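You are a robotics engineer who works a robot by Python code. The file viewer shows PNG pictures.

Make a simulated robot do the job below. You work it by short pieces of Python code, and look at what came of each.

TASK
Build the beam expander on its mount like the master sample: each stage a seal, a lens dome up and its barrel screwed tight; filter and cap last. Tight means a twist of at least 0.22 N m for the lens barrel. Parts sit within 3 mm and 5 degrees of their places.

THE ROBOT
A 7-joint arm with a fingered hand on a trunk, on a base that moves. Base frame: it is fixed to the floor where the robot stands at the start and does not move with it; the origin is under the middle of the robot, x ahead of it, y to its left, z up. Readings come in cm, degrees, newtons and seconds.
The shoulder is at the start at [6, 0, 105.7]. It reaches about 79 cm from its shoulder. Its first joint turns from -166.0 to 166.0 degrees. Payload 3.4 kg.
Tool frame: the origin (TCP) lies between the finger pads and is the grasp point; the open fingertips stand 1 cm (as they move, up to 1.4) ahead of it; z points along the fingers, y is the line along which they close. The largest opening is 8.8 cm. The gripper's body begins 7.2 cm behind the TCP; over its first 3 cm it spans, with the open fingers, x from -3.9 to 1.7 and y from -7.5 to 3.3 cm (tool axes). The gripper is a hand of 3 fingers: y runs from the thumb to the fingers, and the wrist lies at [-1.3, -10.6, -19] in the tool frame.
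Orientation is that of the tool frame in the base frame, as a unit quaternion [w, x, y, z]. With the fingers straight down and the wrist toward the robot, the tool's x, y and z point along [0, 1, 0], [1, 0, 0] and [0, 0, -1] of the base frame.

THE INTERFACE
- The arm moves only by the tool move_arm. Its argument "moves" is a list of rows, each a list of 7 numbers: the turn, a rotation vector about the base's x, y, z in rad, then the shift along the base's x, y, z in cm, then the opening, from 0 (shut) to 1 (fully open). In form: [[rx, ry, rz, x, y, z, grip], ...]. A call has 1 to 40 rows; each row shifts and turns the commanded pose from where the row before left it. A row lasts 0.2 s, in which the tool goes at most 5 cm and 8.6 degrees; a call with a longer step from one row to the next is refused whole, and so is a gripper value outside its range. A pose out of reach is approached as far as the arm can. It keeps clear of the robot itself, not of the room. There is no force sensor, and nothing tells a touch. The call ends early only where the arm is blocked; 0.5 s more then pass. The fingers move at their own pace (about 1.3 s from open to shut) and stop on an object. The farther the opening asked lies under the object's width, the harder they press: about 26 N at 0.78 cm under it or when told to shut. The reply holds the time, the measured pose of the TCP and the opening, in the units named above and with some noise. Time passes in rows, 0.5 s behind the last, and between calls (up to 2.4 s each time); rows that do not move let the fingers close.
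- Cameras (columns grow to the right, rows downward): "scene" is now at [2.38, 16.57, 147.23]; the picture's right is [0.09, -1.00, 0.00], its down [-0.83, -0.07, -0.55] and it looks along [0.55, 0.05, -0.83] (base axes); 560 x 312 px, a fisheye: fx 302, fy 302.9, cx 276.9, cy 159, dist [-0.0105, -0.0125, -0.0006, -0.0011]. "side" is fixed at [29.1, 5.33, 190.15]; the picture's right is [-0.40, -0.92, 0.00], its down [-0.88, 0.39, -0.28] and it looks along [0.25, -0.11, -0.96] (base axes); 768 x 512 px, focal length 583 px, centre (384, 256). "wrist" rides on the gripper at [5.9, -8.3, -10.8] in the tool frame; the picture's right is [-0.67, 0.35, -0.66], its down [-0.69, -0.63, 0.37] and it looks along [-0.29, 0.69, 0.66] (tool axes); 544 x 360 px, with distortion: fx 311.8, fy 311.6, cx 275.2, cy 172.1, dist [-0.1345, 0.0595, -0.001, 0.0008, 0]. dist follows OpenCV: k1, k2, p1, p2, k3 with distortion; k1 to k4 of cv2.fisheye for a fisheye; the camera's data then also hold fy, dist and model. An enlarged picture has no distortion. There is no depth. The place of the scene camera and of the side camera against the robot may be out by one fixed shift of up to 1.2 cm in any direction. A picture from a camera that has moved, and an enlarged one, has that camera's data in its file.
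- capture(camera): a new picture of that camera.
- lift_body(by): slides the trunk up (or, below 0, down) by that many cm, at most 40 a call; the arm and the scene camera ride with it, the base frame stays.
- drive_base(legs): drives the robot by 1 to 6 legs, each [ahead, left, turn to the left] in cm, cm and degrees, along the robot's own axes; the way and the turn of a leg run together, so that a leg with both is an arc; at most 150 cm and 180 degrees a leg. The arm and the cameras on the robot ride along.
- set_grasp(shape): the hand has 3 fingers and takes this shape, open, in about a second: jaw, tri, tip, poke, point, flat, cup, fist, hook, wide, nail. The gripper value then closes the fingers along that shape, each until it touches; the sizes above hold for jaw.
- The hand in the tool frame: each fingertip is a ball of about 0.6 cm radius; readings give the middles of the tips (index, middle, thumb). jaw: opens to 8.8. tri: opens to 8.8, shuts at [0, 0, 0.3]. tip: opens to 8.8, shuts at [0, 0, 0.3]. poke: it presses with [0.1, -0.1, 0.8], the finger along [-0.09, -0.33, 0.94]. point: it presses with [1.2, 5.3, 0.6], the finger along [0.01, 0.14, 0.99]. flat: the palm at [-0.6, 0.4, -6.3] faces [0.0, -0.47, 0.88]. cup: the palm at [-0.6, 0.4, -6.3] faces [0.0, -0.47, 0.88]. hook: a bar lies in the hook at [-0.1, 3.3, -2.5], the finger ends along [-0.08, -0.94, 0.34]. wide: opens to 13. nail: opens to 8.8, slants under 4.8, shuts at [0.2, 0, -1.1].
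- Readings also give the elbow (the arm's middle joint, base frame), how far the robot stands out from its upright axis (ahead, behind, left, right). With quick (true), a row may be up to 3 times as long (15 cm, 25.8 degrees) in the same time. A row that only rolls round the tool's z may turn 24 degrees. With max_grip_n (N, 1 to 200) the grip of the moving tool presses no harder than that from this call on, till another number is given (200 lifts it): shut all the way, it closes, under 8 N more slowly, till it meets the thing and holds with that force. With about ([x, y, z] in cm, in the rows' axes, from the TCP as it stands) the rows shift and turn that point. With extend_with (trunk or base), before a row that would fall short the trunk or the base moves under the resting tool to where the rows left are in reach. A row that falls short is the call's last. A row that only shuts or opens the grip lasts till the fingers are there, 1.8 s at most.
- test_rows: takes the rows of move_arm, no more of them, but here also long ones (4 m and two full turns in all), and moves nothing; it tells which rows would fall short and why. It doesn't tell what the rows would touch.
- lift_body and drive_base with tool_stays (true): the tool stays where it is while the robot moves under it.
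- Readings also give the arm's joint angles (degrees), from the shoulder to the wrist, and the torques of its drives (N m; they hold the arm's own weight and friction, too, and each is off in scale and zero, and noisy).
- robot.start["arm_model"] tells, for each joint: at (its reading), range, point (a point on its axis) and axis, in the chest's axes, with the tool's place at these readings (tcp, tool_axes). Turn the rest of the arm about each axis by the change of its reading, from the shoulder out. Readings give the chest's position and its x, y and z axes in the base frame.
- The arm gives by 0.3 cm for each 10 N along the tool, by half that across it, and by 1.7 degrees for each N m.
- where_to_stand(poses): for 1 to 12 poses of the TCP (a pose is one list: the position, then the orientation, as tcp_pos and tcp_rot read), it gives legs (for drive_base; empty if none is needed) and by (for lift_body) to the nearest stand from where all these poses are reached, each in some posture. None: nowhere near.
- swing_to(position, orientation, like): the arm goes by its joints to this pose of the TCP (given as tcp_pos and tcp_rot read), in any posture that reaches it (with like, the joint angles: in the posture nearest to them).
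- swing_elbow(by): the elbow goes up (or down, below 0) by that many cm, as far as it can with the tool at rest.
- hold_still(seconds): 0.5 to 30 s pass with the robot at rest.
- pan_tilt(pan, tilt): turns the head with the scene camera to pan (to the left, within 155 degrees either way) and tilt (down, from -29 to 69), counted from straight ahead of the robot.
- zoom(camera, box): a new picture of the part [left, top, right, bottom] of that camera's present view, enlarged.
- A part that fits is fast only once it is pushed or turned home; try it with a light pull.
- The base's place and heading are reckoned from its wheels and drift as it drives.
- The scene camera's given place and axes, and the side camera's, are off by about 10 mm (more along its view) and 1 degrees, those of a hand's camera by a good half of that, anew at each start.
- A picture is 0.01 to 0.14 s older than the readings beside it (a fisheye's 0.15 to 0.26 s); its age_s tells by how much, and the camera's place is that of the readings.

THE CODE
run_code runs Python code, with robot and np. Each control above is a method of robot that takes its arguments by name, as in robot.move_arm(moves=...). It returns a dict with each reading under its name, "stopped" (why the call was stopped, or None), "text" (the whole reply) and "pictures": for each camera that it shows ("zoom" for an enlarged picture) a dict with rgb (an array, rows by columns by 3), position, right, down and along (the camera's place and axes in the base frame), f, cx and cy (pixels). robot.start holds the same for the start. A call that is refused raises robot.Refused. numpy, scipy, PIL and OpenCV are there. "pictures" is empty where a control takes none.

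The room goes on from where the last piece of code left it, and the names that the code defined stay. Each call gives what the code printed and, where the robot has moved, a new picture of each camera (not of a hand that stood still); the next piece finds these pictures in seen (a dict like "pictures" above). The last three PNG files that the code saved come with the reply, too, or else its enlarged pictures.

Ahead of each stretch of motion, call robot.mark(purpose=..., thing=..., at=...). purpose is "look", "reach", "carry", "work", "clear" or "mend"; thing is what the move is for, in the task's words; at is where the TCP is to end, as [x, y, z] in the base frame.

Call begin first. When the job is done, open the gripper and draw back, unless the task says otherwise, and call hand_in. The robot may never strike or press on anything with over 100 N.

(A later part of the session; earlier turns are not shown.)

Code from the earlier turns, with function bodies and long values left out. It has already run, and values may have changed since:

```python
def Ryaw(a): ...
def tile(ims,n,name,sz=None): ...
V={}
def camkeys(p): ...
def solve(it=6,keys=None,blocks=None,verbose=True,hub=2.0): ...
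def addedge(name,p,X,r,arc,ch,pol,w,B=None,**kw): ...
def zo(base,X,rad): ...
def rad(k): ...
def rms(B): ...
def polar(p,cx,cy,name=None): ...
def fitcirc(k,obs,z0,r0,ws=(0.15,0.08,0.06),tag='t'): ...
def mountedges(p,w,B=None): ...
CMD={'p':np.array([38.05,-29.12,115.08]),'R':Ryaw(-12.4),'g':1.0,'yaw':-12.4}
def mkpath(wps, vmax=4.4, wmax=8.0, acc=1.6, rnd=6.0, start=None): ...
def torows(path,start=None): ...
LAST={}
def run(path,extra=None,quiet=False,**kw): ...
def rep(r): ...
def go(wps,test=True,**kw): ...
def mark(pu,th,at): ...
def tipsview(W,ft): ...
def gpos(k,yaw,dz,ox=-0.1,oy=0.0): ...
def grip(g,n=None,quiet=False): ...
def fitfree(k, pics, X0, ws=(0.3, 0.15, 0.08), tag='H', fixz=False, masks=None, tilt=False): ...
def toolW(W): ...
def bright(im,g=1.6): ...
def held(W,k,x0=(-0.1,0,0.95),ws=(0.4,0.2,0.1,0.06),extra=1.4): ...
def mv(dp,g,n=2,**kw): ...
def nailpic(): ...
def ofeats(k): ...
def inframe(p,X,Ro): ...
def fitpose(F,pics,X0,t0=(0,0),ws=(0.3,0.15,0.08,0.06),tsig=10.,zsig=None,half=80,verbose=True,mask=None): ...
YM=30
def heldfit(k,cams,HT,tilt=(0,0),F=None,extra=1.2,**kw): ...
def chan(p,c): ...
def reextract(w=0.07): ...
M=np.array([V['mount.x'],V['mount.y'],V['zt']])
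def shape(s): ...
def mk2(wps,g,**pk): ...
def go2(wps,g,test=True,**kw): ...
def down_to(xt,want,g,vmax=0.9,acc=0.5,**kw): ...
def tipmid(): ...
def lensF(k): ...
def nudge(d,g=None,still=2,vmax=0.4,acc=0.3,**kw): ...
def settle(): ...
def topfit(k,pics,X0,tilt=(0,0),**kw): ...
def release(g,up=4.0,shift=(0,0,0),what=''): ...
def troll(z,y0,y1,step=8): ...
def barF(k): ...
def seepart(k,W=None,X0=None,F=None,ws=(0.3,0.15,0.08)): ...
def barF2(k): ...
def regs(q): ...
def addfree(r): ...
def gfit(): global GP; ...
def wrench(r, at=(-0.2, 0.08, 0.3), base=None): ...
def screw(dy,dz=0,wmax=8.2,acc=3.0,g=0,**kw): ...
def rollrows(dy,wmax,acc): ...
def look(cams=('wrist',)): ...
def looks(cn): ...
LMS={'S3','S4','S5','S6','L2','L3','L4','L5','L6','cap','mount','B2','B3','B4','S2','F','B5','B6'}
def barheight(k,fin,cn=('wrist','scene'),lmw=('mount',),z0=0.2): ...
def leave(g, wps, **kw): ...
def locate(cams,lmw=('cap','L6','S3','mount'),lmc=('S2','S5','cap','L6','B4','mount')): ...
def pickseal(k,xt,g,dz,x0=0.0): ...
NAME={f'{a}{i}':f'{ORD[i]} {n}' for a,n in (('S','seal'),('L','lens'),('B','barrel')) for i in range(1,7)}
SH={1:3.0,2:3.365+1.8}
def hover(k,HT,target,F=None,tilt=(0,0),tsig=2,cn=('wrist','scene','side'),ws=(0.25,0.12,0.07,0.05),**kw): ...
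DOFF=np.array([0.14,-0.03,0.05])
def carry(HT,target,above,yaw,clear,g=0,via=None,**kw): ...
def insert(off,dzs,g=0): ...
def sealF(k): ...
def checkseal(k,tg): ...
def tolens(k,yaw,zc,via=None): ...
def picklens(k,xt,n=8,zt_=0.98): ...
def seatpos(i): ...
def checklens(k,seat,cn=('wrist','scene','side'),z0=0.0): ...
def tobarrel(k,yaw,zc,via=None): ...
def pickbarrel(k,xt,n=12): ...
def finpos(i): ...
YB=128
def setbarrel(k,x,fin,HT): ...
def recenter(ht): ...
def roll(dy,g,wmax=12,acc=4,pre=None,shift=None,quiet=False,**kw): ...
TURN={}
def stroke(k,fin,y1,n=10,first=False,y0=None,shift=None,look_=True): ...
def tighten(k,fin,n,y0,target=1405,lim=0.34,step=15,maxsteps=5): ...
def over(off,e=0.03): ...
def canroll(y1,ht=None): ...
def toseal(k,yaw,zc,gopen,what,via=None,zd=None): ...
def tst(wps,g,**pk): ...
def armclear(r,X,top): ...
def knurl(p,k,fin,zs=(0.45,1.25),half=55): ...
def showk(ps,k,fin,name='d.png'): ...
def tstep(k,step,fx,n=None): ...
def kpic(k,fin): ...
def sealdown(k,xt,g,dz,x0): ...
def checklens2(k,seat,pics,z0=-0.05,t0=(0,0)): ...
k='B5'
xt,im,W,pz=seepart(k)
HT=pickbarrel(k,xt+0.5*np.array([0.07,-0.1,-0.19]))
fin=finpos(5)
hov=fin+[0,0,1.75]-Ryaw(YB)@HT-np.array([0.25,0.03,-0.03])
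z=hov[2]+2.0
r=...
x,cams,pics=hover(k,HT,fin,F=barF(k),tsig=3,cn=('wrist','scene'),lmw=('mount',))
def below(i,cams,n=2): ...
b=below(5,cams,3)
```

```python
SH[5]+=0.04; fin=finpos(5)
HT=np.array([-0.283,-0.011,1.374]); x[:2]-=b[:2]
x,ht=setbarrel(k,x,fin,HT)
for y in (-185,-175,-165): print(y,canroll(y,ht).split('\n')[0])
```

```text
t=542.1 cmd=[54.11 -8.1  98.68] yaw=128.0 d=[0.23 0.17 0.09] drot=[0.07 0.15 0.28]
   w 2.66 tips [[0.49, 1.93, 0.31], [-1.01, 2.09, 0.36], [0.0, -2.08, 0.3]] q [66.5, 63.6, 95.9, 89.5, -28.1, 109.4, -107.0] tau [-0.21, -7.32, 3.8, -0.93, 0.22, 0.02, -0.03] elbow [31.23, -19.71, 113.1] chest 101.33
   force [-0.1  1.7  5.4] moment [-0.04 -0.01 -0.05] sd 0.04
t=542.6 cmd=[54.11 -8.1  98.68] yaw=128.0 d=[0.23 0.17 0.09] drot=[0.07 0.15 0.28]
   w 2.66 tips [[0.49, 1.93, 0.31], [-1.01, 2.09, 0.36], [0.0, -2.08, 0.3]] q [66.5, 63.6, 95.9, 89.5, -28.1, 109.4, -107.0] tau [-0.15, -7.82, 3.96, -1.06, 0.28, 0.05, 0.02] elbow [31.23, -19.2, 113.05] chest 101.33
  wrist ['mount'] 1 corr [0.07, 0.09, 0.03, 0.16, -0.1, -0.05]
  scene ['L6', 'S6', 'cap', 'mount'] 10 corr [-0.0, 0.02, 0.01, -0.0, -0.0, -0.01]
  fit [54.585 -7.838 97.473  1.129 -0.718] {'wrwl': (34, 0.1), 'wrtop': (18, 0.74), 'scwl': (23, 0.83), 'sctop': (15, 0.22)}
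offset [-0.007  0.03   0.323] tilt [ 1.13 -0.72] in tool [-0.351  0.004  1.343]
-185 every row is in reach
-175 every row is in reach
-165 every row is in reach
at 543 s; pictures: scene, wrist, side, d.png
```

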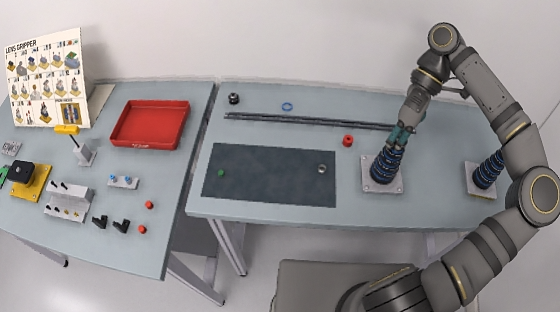

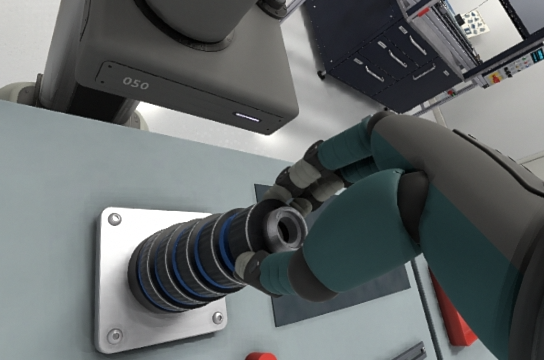

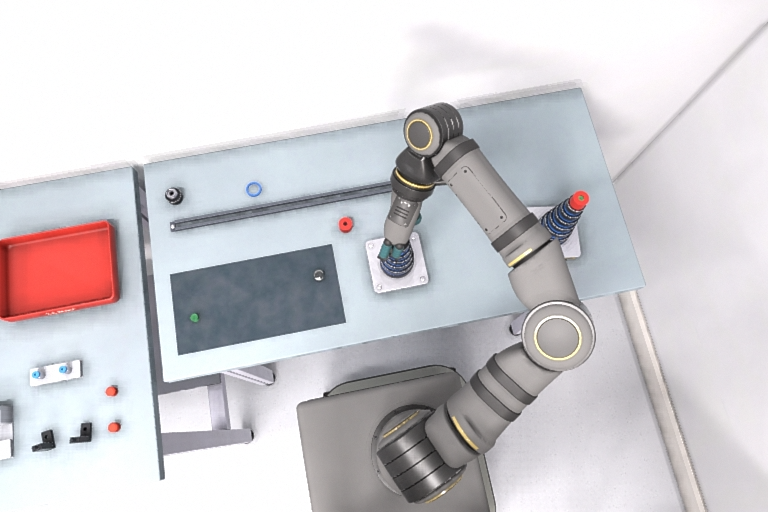

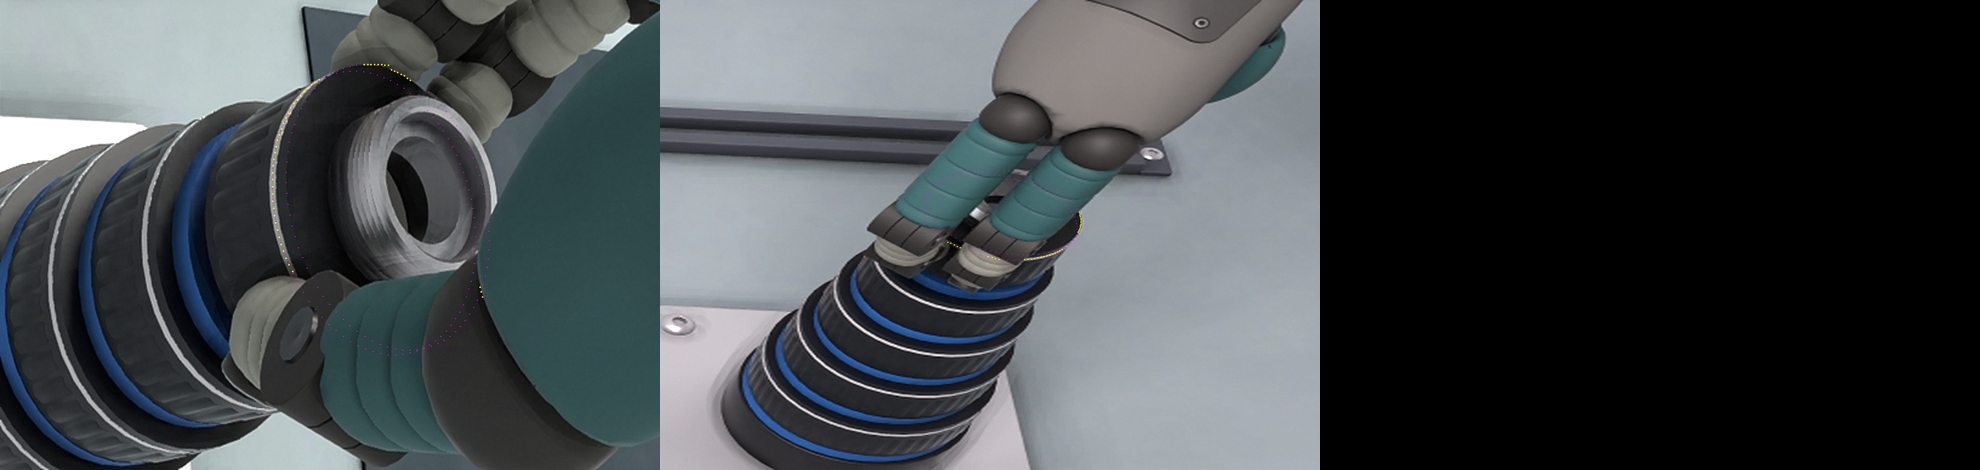

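```python
def wlz(p,k,z0):
    V['H.z']=z0
    for w in (0.25,0.1,0.05):
        B={}; addedge('H:wl',p,['mount.x','mount.y',['H.z',k+'.hw']],k+'.r','near','lum',0,w,B=B,half=65)
        if B: solve(3,keys=['H.z'],blocks=B,verbose=False,hub=1.0)
    return V['H.z'],list(rms(B).values())
def barheight(k,fin,cn=('wrist','scene'),lmw=('mount',),z0=0.2):
    cams=looks(cn); locate(cams,lmw=[a for a in('cap','L6','mount') if a in LMS],lmc=[a for a in('cap','S6','L6','mount') if a in LMS])
    pics=[zo(c,fin+[0,0,0.3],rad(k)+1.6) for c in cams]; out=[]; kb='B%d'%(int(k[1])-1)
    for p in pics:
        zb,rb=wlz(p,kb,fin[2]-2.2); za,ra=wlz(p,k,zb+2.2+z0); out.append(round(za-zb-2.2,3)); print('  ',p['cam'],'height over nominal',out[-1],'below',round(zb-fin[2]+2.2,3),ra,rb)
    tile([bright(p['rgb'],1.3) for p in pics],2,'d.png',(900,640)); return out,cams,pics
ht=np.array([-0.31,0,1.35])
mark('work',NAME[k],fin+[0,0,1.4])
w,h=stroke(k,fin,-180,first=True,shift=recenter(ht))
assert 0.15<h<0.32
for i in range(3):
    w,h=stroke(k,fin,-180,y0=127,n=12)
    if w[5]>0.2: break
```

```text
axis shift [ 0.09  0.11 -0.  ]
t=548.7 cmd=[54.44 -8.12 98.68] yaw=-180.0 d=[ 0.22  0.05 -0.02] drot=[-0.16  0.16  0.16]
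   w 2.8 tips [[0.41, 1.9, 0.38], [-0.87, 2.01, 0.3], [0.09, -1.99, 0.21]] q [133.9, -34.5, 116.3, 88.6, 10.8, 107.7, 145.6] tau [-0.83, 6.86, -2.08, -3.96, 0.76, 0.55, -0.04] elbow [38.29, 8.57, 121.78] chest 101.3
   force [-3.7 -1.3  1.7] moment [-0.04 -0.01  0.08] sd 0.04
turned 308.0
  wrist [] 0 corr [-0.0, -0.0, 0.0, -0.0, 0.0, 0.0]
   wrist height over nominal 0.287 below -0.079 [1.0] [1.13]
  back q [65.3, 72.7, 103.3, 89.9, -34.6, 112.5, -99.0]
t=562.3 cmd=[54.44 -8.12 98.68] yaw=-180.0 d=[ 0.22 -0.05 -0.04] drot=[-0.32 -0.    0.16]
   w 2.53 tips [[0.43, 1.86, 0.41], [-0.98, 2.0, 0.23], [0.1, -1.98, 0.33]] q [134.1, -34.1, 116.7, 88.6, 10.6, 107.6, 146.1] tau [-0.69, 7.2, -2.38, -4.95, 0.63, 0.11, -0.01] elbow [38.47, 8.67, 121.59] chest 101.24
   force [-2.3 -3.7  0.1] moment [-0.05 -0.01  0.07] sd 0.04
turned 615.0
  wrist ['mount'] 1 corr [-0.04, 0.0, 0.01, 0.01, 0.07, 0.01]
   wrist height over nominal 0.19 below 0.032 [0.53] [0.6]
  back q [65.0, 72.8, 103.1, 89.8, -34.8, 112.6, -98.9]
t=575.8 cmd=[54.44 -8.12 98.68] yaw=-180.0 d=[ 0.17  0.02 -0.25] drot=[-0.32 -0.   -0.16]
   w 2.6 tips [[0.44, 1.87, 0.33], [-0.84, 2.01, 0.4], [0.11, -1.99, 0.31]] q [133.8, -34.5, 116.1, 88.9, 11.0, 107.5, 145.9] tau [-0.52, 6.93, -2.5, -4.91, 0.65, 0.1, -0.01] elbow [38.61, 8.85, 121.73] chest 101.1
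   force [-2.2 -3.7  0.4] moment [-0.05 -0.01  0.08] sd 0.04
turned 922.0
  wrist [] 0 corr [-0.0, 0.0, 0.0, 0.0, 0.0, -0.0]
   wrist height over nominal 0.165 below -0.344 [0.79] [1.0]
  back q [65.2, 72.5, 103.0, 89.9, -34.5, 112.4, -99.2]
t=589.3 cmd=[54.44 -8.12 98.68] yaw=-180.0 d=[ 0.14  0.05 -0.13] drot=[0.   0.   0.16]
   w 2.51 tips [[0.48, 1.88, 0.26], [-0.87, 1.96, 0.45], [0.11, -2.02, 0.31]] q [133.8, -34.5, 116.0, 88.9, 11.0, 107.5, 145.4] tau [-0.79, 7.55, -2.8, -5.49, 0.54, 0.14, -0.01] elbow [38.47, 8.83, 121.99] chest 101.13
   force [-2.1 -4.4 -1.9] moment [-0.04 -0.01  0.06] sd 0.04
turned 1229.0
  wrist [] 0 corr [-0.0, 0.0, 0.0, 0.0, 0.0, -0.0]
   wrist height over nominal 0.024 below -0.152 [0.8] [0.75]
at 589 s; pictures: scene, wrist, side, d.png
```

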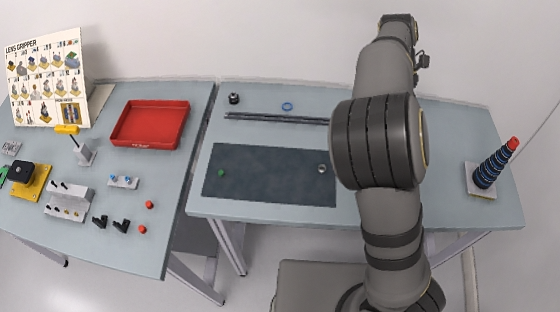

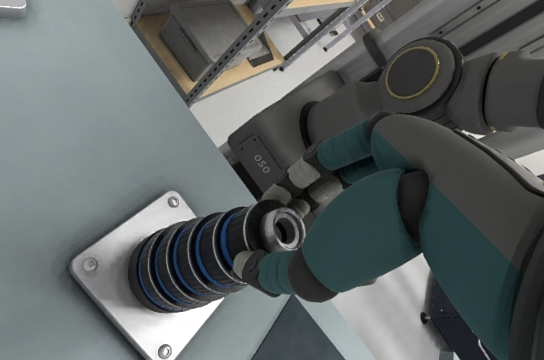

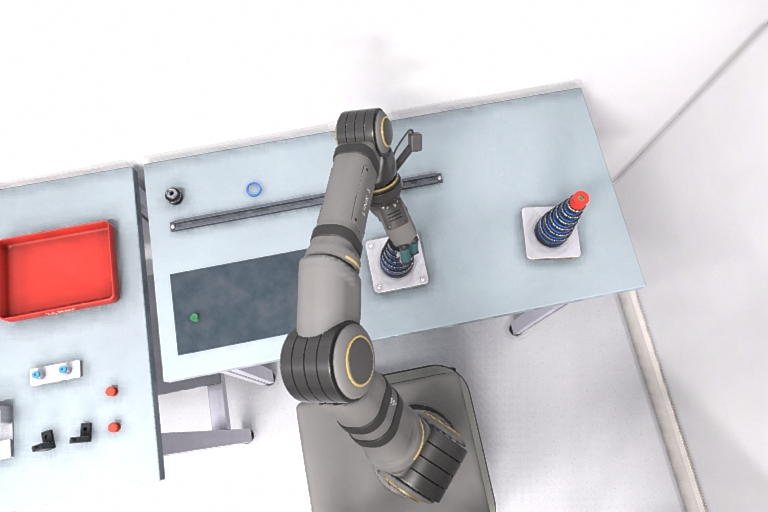

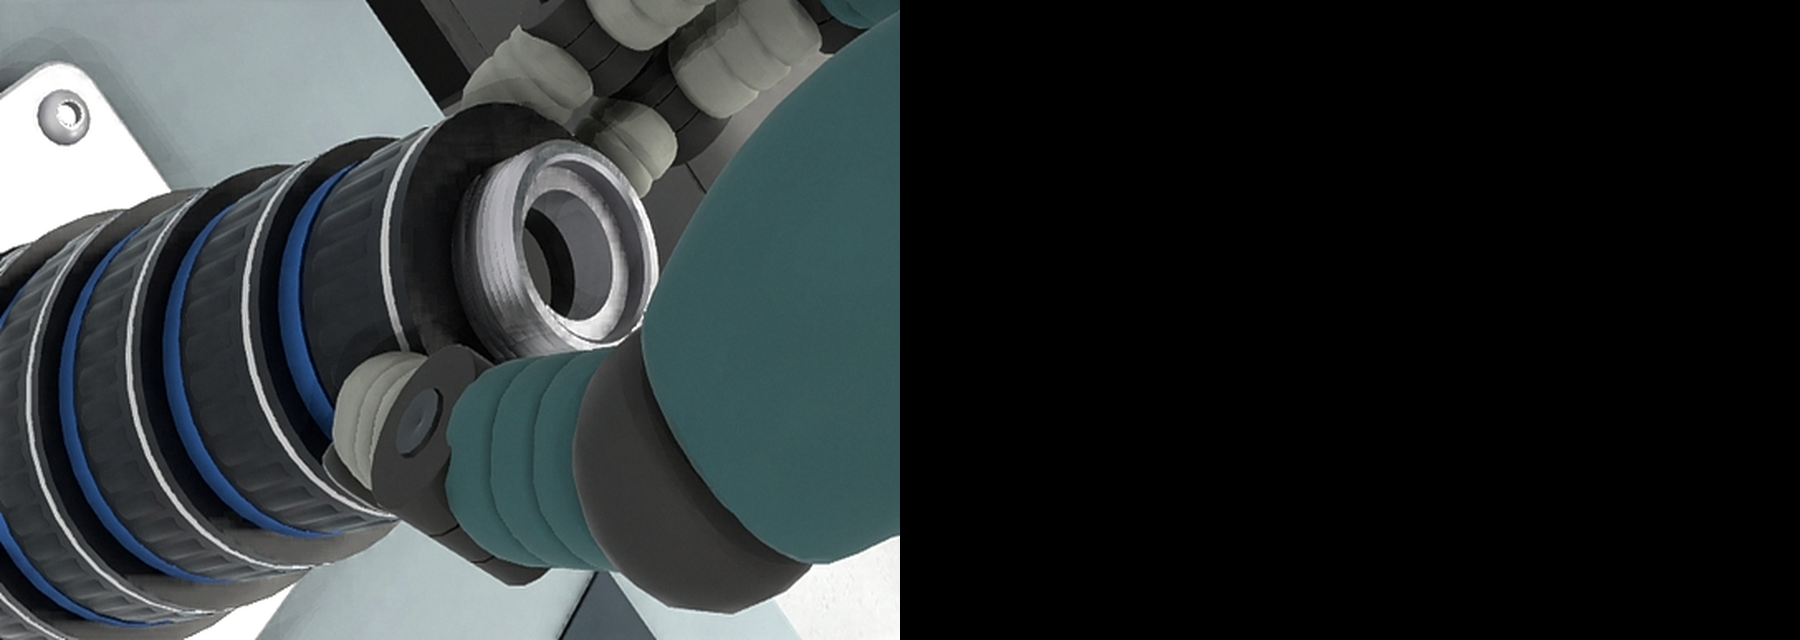

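```python
ZBAR={'B1':88.48,'B2':90.642,'B3':92.797,'B4':94.951}
def locate2(c,upto):
    ks=[n for n in camkeys(c) if n.startswith(c['grp']+'.')]
    ps=[zo(c,M+[0,0,8],5.5),zo(c,np.r_[M[:2],ZBAR['B%d'%upto]+0.5],3.2)]
    for w in (0.4,0.2,0.1,0.06):
        B={}
        for j in range(1,upto+1):
            kk='B%d'%j; V['T%d.z'%j]=ZBAR[kk]
            addedge('T%d:wl'%j,ps[0] if j<upto-1 else ps[1],['mount.x','mount.y',['T%d.z'%j,kk+'.hw']],kk+'.r','near','lum',0,w,B=B,half=65)
        solve(4,keys=ks,blocks=B,verbose=False,hub=1.0)
    print('  ',c['cam'],rms(B),[round(float(V[n]),2) for n in ks])
def barheight(k,fin,cn=('wrist','scene'),lmw=None,z0=0.2):
    cams=looks(cn); i=int(k[1]); out=[]; pics=[]
    for c in cams:
        if c['cam']=='wrist': locate2(c,i-1)
        p=zo(c,fin+[0,0,0.3],rad(k)+1.6); pics.append(p)
        zb,rb=wlz(p,'B%d'%(i-1),fin[2]-2.2); za,ra=wlz(p,k,zb+2.2+z0); out.append(round(za-zb-2.2,3)); print('  ',p['cam'],'height over nominal',out[-1],'below',round(zb-ZBAR['B%d'%(i-1)],3),ra,rb)
    tile([bright(p['rgb'],1.3) for p in pics],2,'d.png',(900,640)); return out,cams,pics
h,cams,pics=barheight(k,fin,cn=('wrist',),z0=0.02)
def tighten(k,fin,n,y0,target=1430,lim=0.35,step=18,maxsteps=3):
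    w,_=stroke(k,fin,y0-(target-TURN[k]),n=n,y0=y0,look_=False)
    for i in range(maxsteps):
        if w[5]>lim: break
        w=tstep(k,step,w)
    h,cams,pics=barheight(k,fin,z0=-0.03); return w,h,pics
w,h,pics=tighten(k,fin,26,127,target=1440)
```

```text
wrist {'T1:wl@1029': 0.16, 'T2:wl@1029': 0.09, 'T3:wl@1030': 0.16, 'T4:wl@1030': 0.17} [-0.06, 0.07, -0.04, 0.12, 0.08, -0.02]
   wrist height over nominal 0.012 below 0.005 [0.07] [0.1]
  back q [65.1, 72.5, 103.1, 89.7, -34.5, 112.6, -99.2]
t=601.3 cmd=[54.75 -7.78 98.68] yaw=-84.0 d=[ 0.4  0.2 -0.1] drot=[-0.22 -0.24  0.54]
   w 2.26 tips [[0.62, 1.62, 0.29], [-0.99, 1.99, 0.31], [0.04, -2.0, 0.12]] q [113.6, 13.8, 131.5, 123.7, -50.2, 73.4, 108.5] tau [-0.23, 1.78, 0.87, -4.5, 0.04, 0.54, 0.19] elbow [23.41, -2.28, 127.01] chest 101.39
   force [-1.7 -1.7 -1.2] moment [-0.03 -0.01  0.26] sd 0.04
turned 1440.0
   force [-3.  -3.9 -0.9] moment [-0.07 -0.    0.29] sd 0.04
   tau7 0.16 turned 1458.0 [[0.62, 1.62, 0.29], [-0.92, 2.09, 0.27], [0.04, -2.0, 0.12]]
   force [-3.9 -3.3 -1.9] moment [-0.01 -0.01  0.35] sd 0.04
   tau7 0.17 turned 1476.0 [[0.37, 1.8, 0.31], [-0.92, 2.09, 0.27], [0.12, -2.06, 0.17]]
   wrist {'T1:wl@1034': 0.13, 'T2:wl@1034': 0.16, 'T3:wl@1035': 0.15, 'T4:wl@1035': 0.19} [0.0, -0.01, 0.13, 0.04, -0.08, 0.01]
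   wrist height over nominal -0.045 below -0.003 [0.12] [0.11]
   scene height over nominal -0.046 below -0.02 [0.04] [0.04]
at 604 s; pictures: scene, wrist, side, d.png
```

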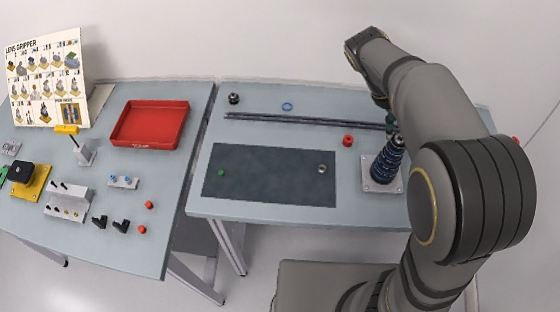

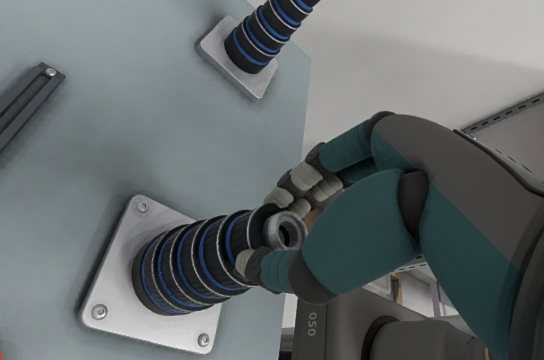

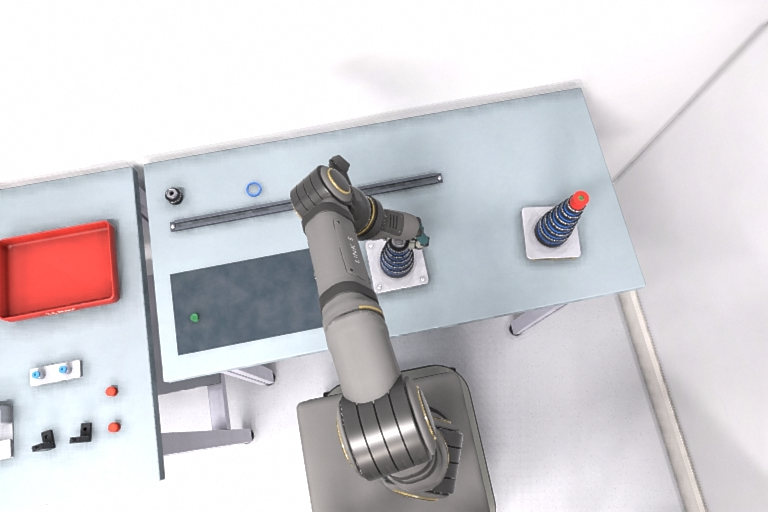

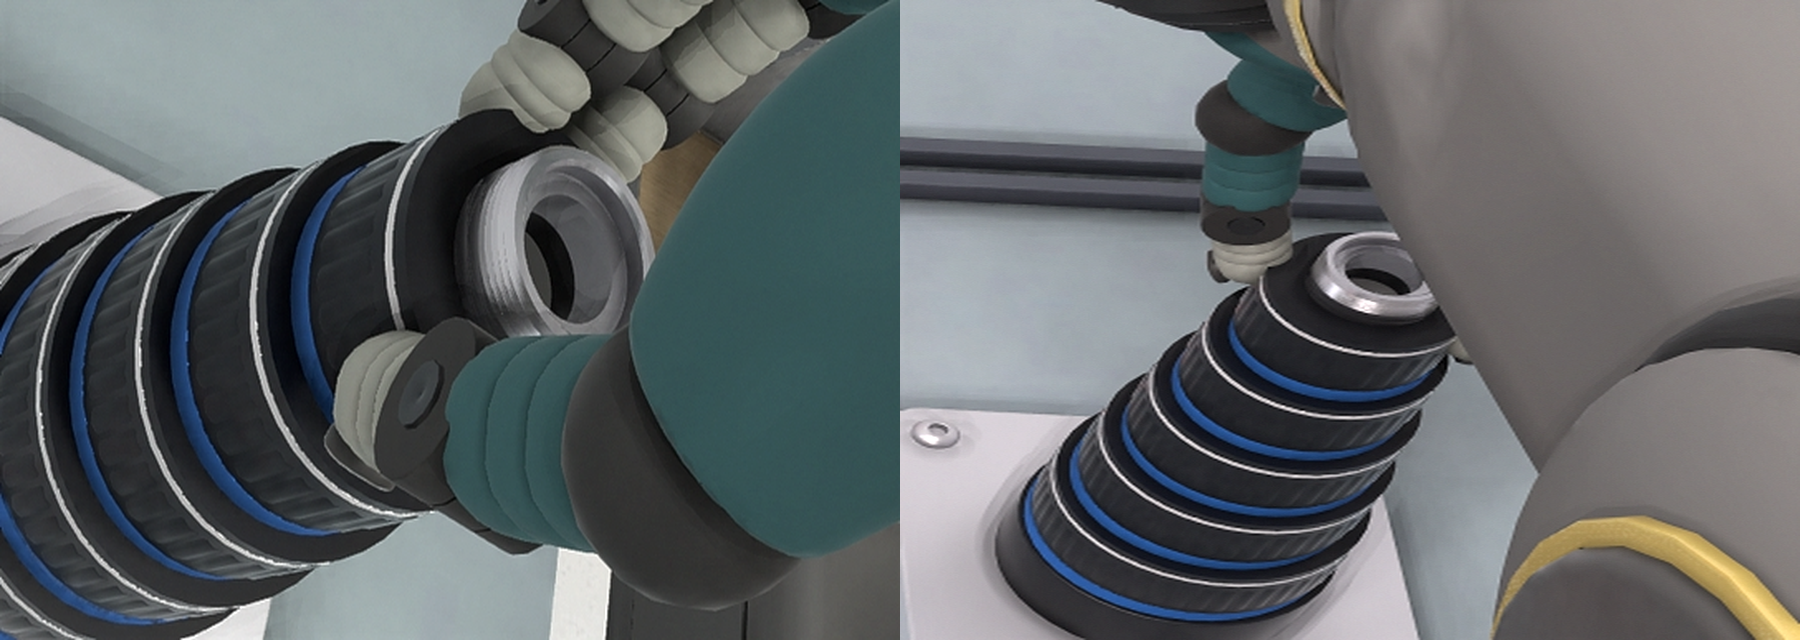

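```python
w=tstep(k,20,w)
h,cams,pics2=barheight(k,fin,cn=('wrist',),z0=-0.04)
showk([pics[0],pics2[0]],k,fin)
```

```text
force [-16.1 -16.   -2.8] moment [-0.13  0.01  0.16] sd 0.04
   tau7 -0.43 turned 1496.0 [[0.06, 0.93, 0.19], [-0.92, 1.32, 0.29], [0.66, 0.92, -0.68]]
   wrist {'T1:wl@1039': 0.18, 'T2:wl@1039': 0.16, 'T3:wl@1040': 0.13, 'T4:wl@1040': 0.28} [-0.08, -0.15, 0.08, 0.06, 0.08, 0.12]
   wrist height over nominal -0.042 below 0.001 [0.61] [0.36]
1036 a0 23.6 best (np.float64(199.45343692371327), 24) {23: -2.64, 24: -2.01, 25: -1.54}
1041 a0 -1.4 best (np.float64(112.00805539468513), 29) {28: -5.7, 29: 5.66, 30: 4.27}
at 608 s; pictures: scene, wrist, side, d.png
```

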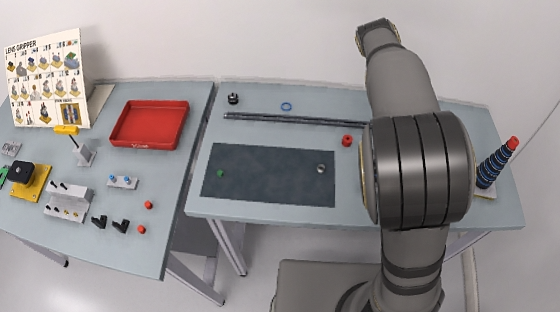

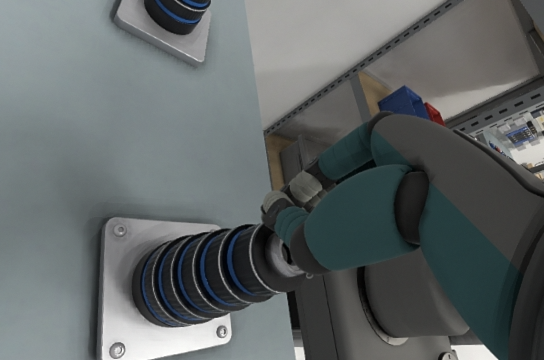

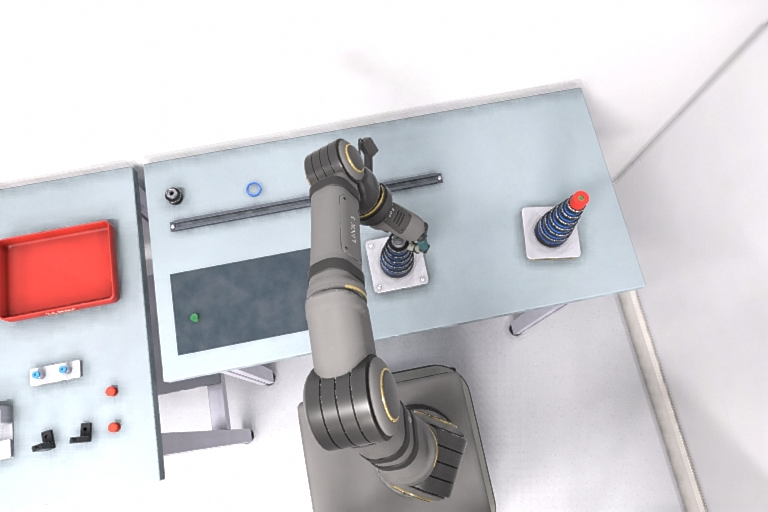

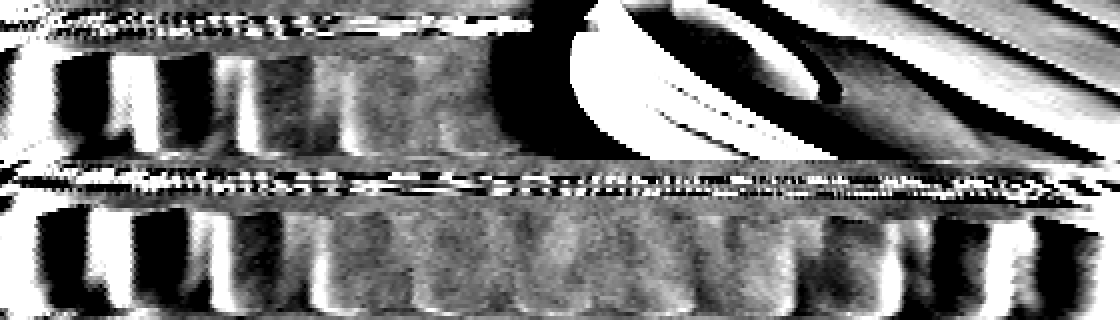

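```python
r=LAST['r']; rep(r)
cams=looks(('wrist','scene','side')); locate2(cams[0],4)
t,R=toolW(cams[0]); print('barrel in tool',(R.T@(fin-t)).round(2))
pics=[zo(c,fin+[0,0,2],3.6) for c in cams]; tile([bright(p['rgb'],1.4) for p in pics],3,'d.png',(660,500))
```

```text
t=605.7 cmd=[54.71 -8.24 98.68] yaw=-140.0 d=[ 0.04 -0.87 -0.12] drot=[-0.35 -0.21  0.1 ]
   w 1.22 tips [[0.06, 0.93, 0.19], [-0.92, 1.32, 0.29], [0.66, 0.92, -0.68]] q [121.0, -21.0, 118.9, 100.4, -12.3, 90.7, 125.9] tau [-6.74, 5.79, 4.59, -5.77, 3.9, 1.51, -0.43] elbow [33.06, 8.21, 124.69] chest 101.25
   wrist {'T1:wl@1045': 0.19, 'T2:wl@1045': 0.2, 'T3:wl@1046': 0.17, 'T4:wl@1046': 0.2} [-0.03, -0.06, 0.07, 0.09, -0.05, 0.05]
barrel in tool [-1.   -0.52  1.44]
at 614 s; pictures: d.png
```

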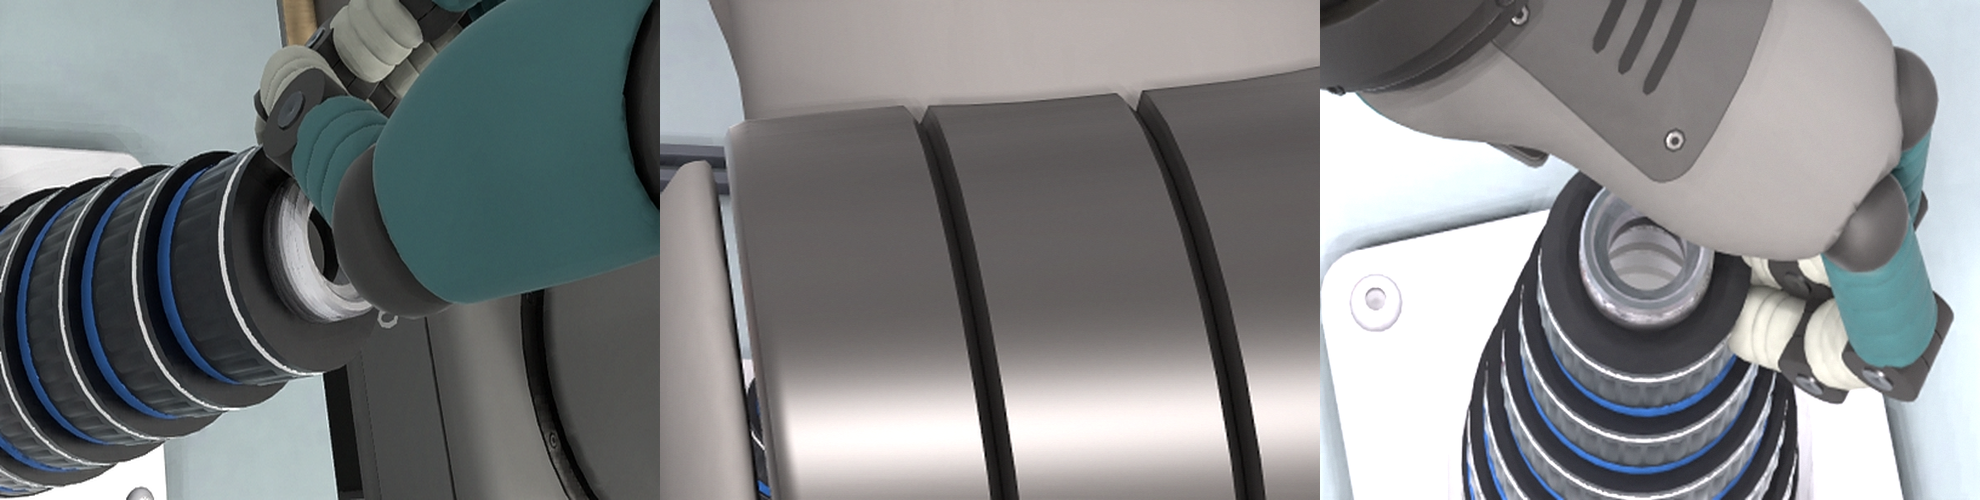

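```python
R_=Ryaw(CMD['yaw']); p0=CMD['p'].copy(); y=CMD['yaw']; g6=0.55
mark('mend',NAME[k],p0+R_@[1.3,1.7,0]+[0,0,4.2])
path=[np.r_[p0+R_@[0.7,0.8,0]+[0,0,0.05],y,0],np.r_[p0+R_@[1.2,1.5,0]+[0,0,0.5],y,0],np.r_[p0+R_@[1.3,1.7,0]+[0,0,1.7],y,0],np.r_[p0+R_@[1.3,1.7,0]+[0,0,3.2],y,g6],np.r_[p0+R_@[1.3,1.7,0]+[0,0,4.2],y,g6]]
print(robot.test_rows(moves=torows(path))['text'])
r=run(path); wrench(r)
h,cams,pics3=barheight(k,fin,cn=('wrist',),z0=-0.04)
showk([pics[0],pics3[0]],k,fin,'k.png')
```

```text
every row is in reach
fingertips at the last pose, as now bent (base frame): [[53.8, -10.9, 102.6], [52.9, -10.4, 102.5], [54.2, -11.3, 103.5]]
t=616.1 cmd=[ 54.24 -10.33 102.88] yaw=-140.0 d=[ 0.26  0.12 -0.17] drot=[ 0.1  -0.05 -0.05]
   w 4.73 tips [[0.48, 2.96, 0.37], [-0.96, 3.04, 0.33], [-0.02, -3.09, 0.3]] q [121.7, -18.1, 116.8, 95.0, -14.9, 96.6, 121.9] tau [0.12, 4.71, -1.98, -4.44, -0.36, 0.2, 0.04] elbow [32.43, 7.23, 125.32] chest 101.16
   force [0.2 0.1 0.4] moment [-0.07  0.   -0.01] sd 0.04
   wrist {'T1:wl@1051': 0.14, 'T2:wl@1051': 0.13, 'T3:wl@1052': 0.15, 'T4:wl@1052': 0.14} [-0.1, 0.0, 0.07, 0.01, 0.1, 0.01]
   wrist height over nominal -0.047 below -0.001 [0.1] [0.07]
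1047 a0 -1.5 best (np.float64(97.11865820713257), 29) {28: 3.59, 29: 2.26, 30: 1.03}
1053 a0 -7.7 best (np.float64(162.2191816148893), 28) {27: 3.84, 28: 2.43, 29: 1.12}
at 616 s; pictures: scene, wrist, side, d.png, k.png
```

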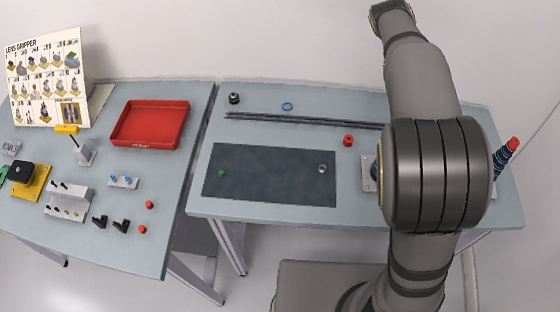

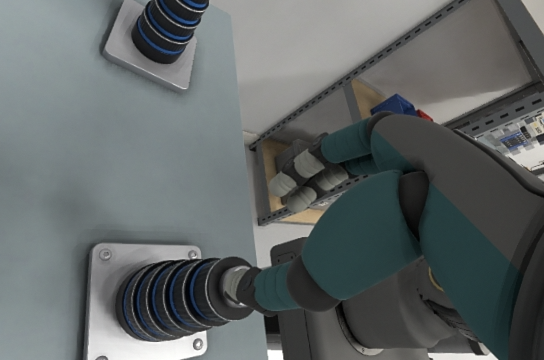

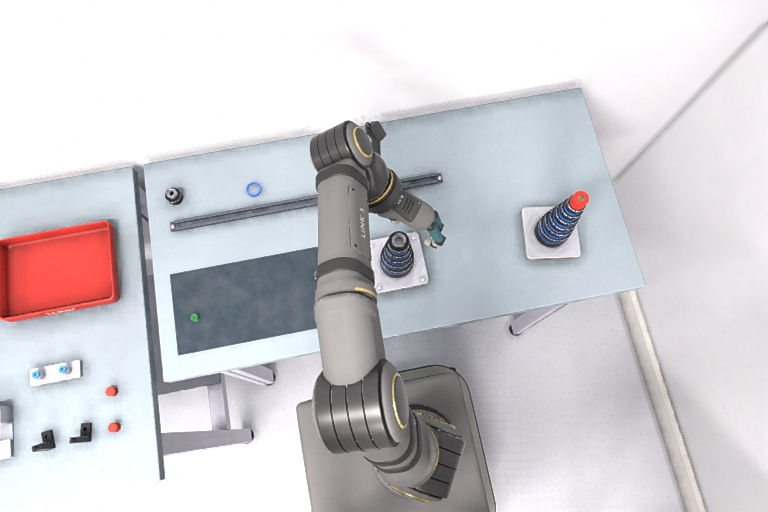

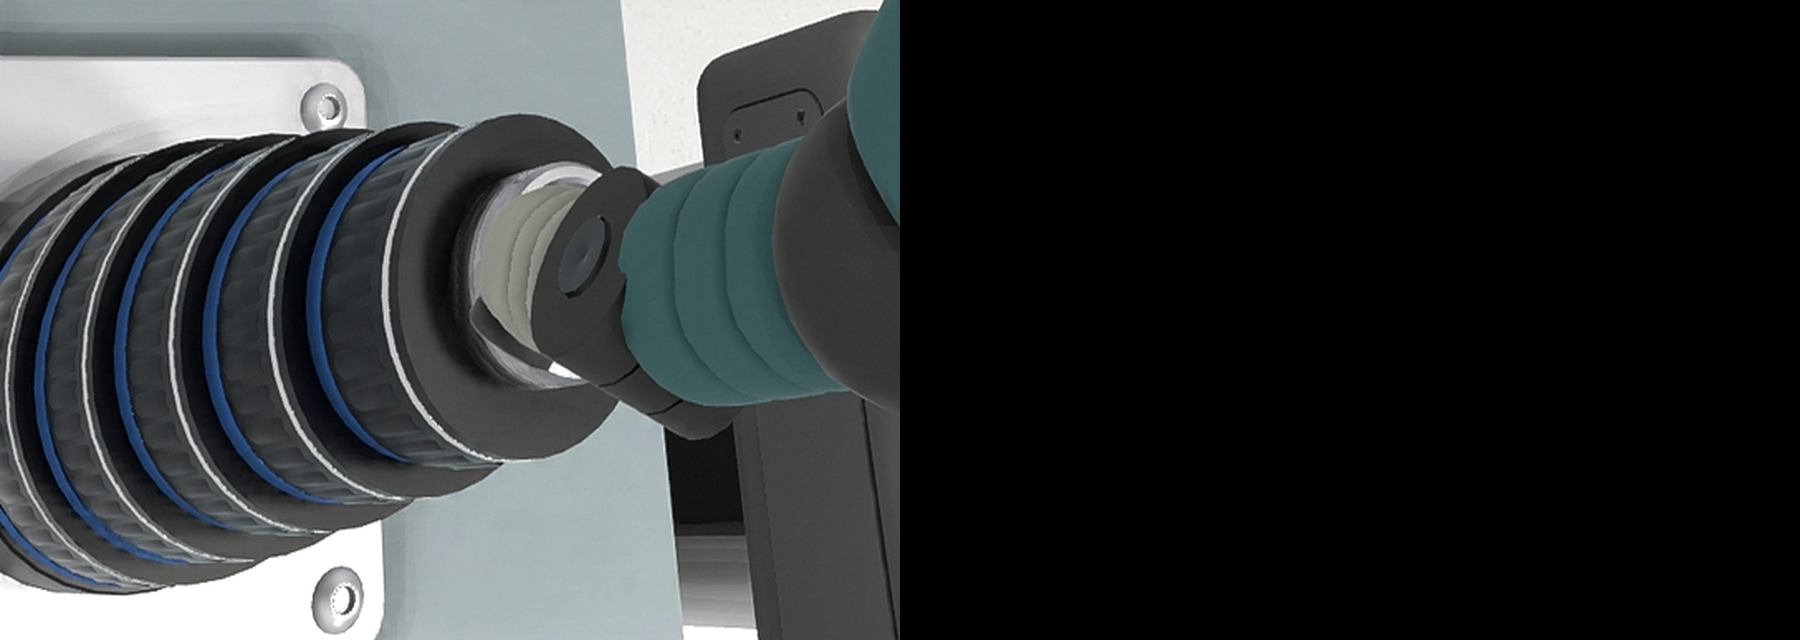

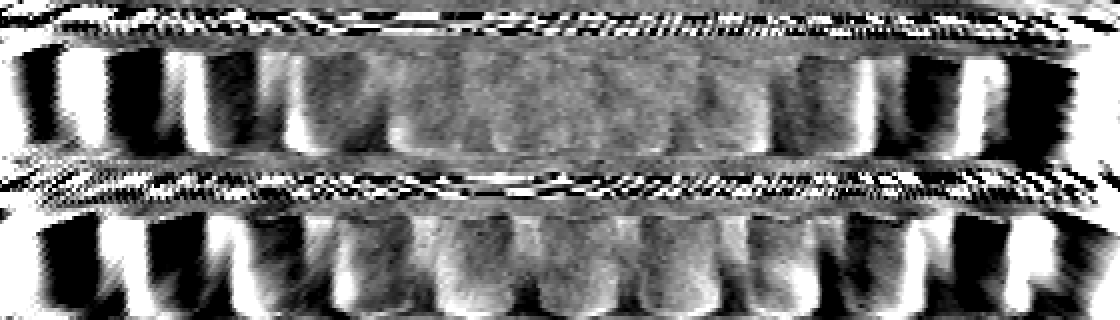

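```python
ZBAR['B5']=ZBAR['B4']+2.2-0.046; SH[6]=ZBAR['B5']+1.8-M[2]; print(SH)
k='S6'; yaw=12
gs=gpos(k,yaw,-0.45,ox=0.02,oy=-0.06)-DOFF*[1,1,0]; mark('reach',NAME[k],gs)
wps=[((64,-1,102.9),-70),((gs[0],gs[1],96),yaw),(gs+[0,0,3.2],yaw)]
r=go2(wps,CMD['g'],rnd=4); addfree(r)
shape('nail'); xt,im,W,pz=seepart(k); tile([bright(im)],1,'d.png',(816,537))
print(armclear(LAST['r'],M,99.7))
```

```text
{1: 3.0, 2: 5.165, 3: 7.333, 4: 9.496, 5: 11.641, 6: np.float64(13.795973549493027)}
t=622.0 cmd=[78.63 11.21 87.86] yaw=12.0 d=[ 0.47  0.24 -0.07] drot=[ 0.    0.   -0.07]
   w 4.73 tips [[0.48, 2.96, 0.37], [-0.96, 3.04, 0.33], [-0.02, -3.09, 0.3]] q [135.1, -39.8, 144.8, 87.8, 52.4, 28.0, -41.3] tau [-0.03, 11.0, -2.95, -4.58, 0.12, -0.26, 0.06] elbow [40.47, 10.87, 119.54] chest 101.13
  fit [ 7.8644e+01  1.1134e+01  8.5069e+01 -1.0000e-03 -2.0000e-03] {'wrof': (60, 0.25), 'wron': (60, 0.69), 'wrif': (60, 0.3), 'wrin': (60, 0.42)}
S6 seen-model [-0.06 -0.05 -0.04] in tool [-0.164 -0.291  2.76 ]
(array([[ 23.5,   2.6,  85.8],
       [ 23.6,   2.6, 101.2],
       [ 27.8,   5.3, 107.2],
       [ 40.5,  11.1, 119.4],
       [ 50.8,  10.9, 117.1],
       [ 68.9,   8. , 106.7],
       [ 73. ,   8.9, 101.1],
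       [ 79. ,  11.4,  87.7]]), [32.8, 30.8, 29.3, 25.9, 21.5, 22.5, 25.0])
at 623 s; pictures: scene, wrist, side, d.png
```

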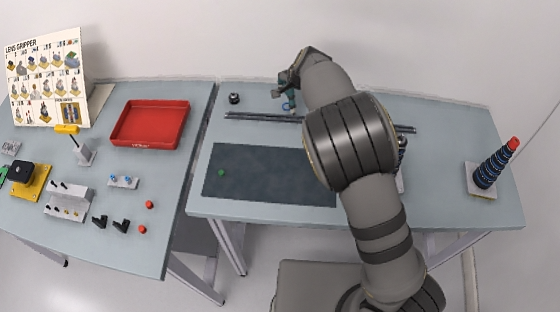

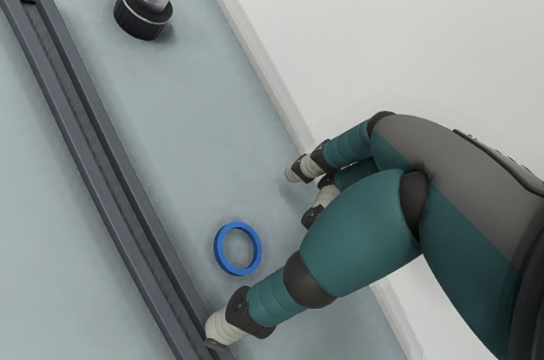

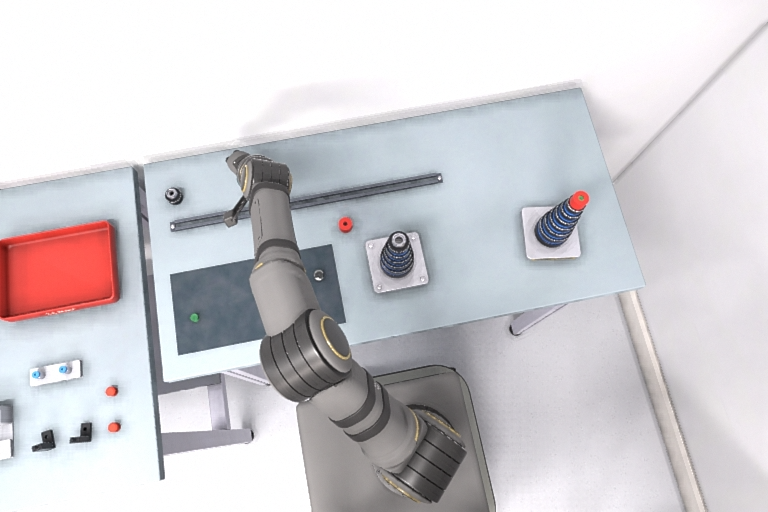

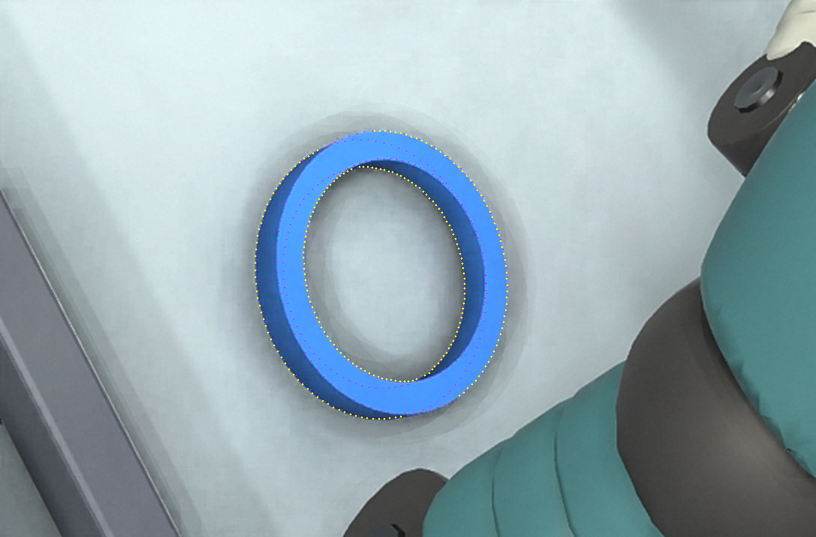

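```python
tg=M+[0,0,SH[6]]; HT=np.array([0.1,-0.03,-0.28])
XS=CMD['p']+Ryaw(CMD['yaw'])@xt   # seal in commanded coordinates
print(XS)
for yaw in (50,58):
    g0=XS-Ryaw(yaw)@np.array([-0.02,-0.06,-0.53])
    hov=tg+[0,0,1.4]-Ryaw(YM)@HT-np.array([0.16,0.04,-0.08]); z=hov[2]+1.8
    print(yaw,tst([(g0+[0,0,1.8],yaw),(g0,yaw),(g0+[-1,-1,10],yaw),((66,1,z),42),((hov[0],hov[1],z),YM),(hov,YM)],0.385,rnd=1.0))
    print(yaw,tst([(g0+[0,0,1.8],yaw),(g0,yaw),(g0+[-1,-1,10],yaw),((62,4,z),42),((hov[0],hov[1],z),YM),(hov,YM)],0.385,rnd=1.0))
```

```text
[78.3804377  10.98495654 85.09951457]
50 (18, 'every row is in reach')
50 (18, 'every row is in reach')
58 (19, 'every row is in reach')
58 (19, 'every row is in reach')
at 623 s; pictures: scene, wrist, side
```

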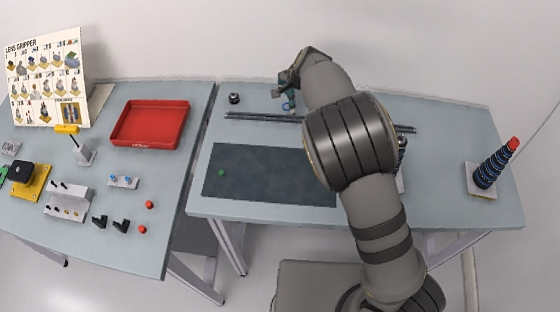

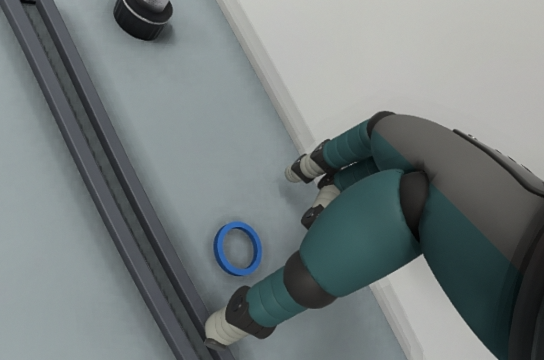

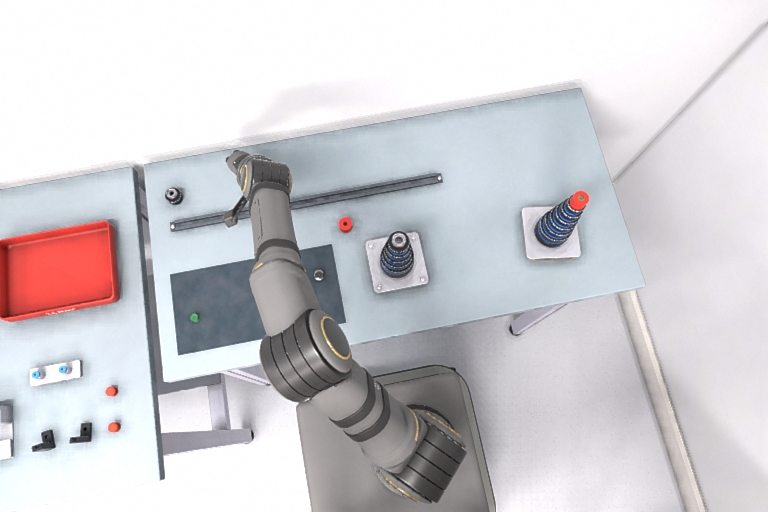

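```python
yaw=55; g=0.385
g0=XS-Ryaw(yaw)@np.array([-0.02,-0.06,-0.53])
r=go2([(g0+[0,0,1.9],yaw)],g); addfree(r)
xt,im,W,pz=seepart(k); print(armclear(LAST['r'],M,99.7)[1])
assert abs(xt[0])<0.5 and abs(xt[1])<0.5 and 1.0<xt[2]<1.8
LMS.discard(k)
xt2=sealdown(k,xt,g,-0.53,-0.01)
```

```text
t=625.1 cmd=[78.4  11.05 86.47] yaw=55.0 d=[ 0.19  0.15 -0.06] drot=[ 0.15 -0.29 -0.02]
   w 3.35 tips [[0.03, 2.26, -1.08], [-0.78, -0.31, -4.01], [-0.02, -2.35, -1.16]] q [141.3, -54.3, 134.6, 72.6, 79.1, 64.3, -92.7] tau [0.48, 11.22, -3.23, -4.09, 0.48, 0.1, 0.02] elbow [44.9, 10.18, 114.42] chest 101.17
  fit [7.8715e+01 1.1029e+01 8.5112e+01 4.0000e-03 2.0000e-03] {'wrof': (50, 0.25), 'wron': (50, 0.58), 'wrif': (49, 0.34), 'wrin': (49, 0.46)}
S6 seen-model [ 0.01 -0.15  0.  ] in tool [-0.049  0.044  1.381]
[32.6, 29.0, 24.9, 21.3, 18.9, 22.1, 25.1]
t=626.5 cmd=[78.49 11.11 84.56] yaw=55.0 d=[0.27 0.1  0.01] drot=[ 0.29 -0.21 -0.28]
   w 3.35 tips [[0.03, 2.26, -1.08], [-0.78, -0.31, -4.01], [-0.02, -2.35, -1.16]] q [137.4, -60.6, 126.4, 72.8, 88.6, 67.8, -95.0] tau [-0.22, 11.27, -4.15, -3.01, 0.41, 0.07, -0.02] elbow [44.97, 11.93, 112.18] chest 101.19
   force [-0.1  0.1  1.1] moment [-0.04  0.   -0.07] sd 0.04
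  fit [ 7.8714e+01  1.1165e+01  8.5113e+01  3.0000e-03 -8.0000e-03] {'wrof': (60, 0.33), 'wron': (45, 0.93), 'wrif': (60, 0.25), 'wrin': (60, 0.26)}
S6 seen-model [0.03 0.06 0.02] in tool [-0.006  0.006 -0.547]
at 626 s; pictures: scene, wrist, side, d.png
```

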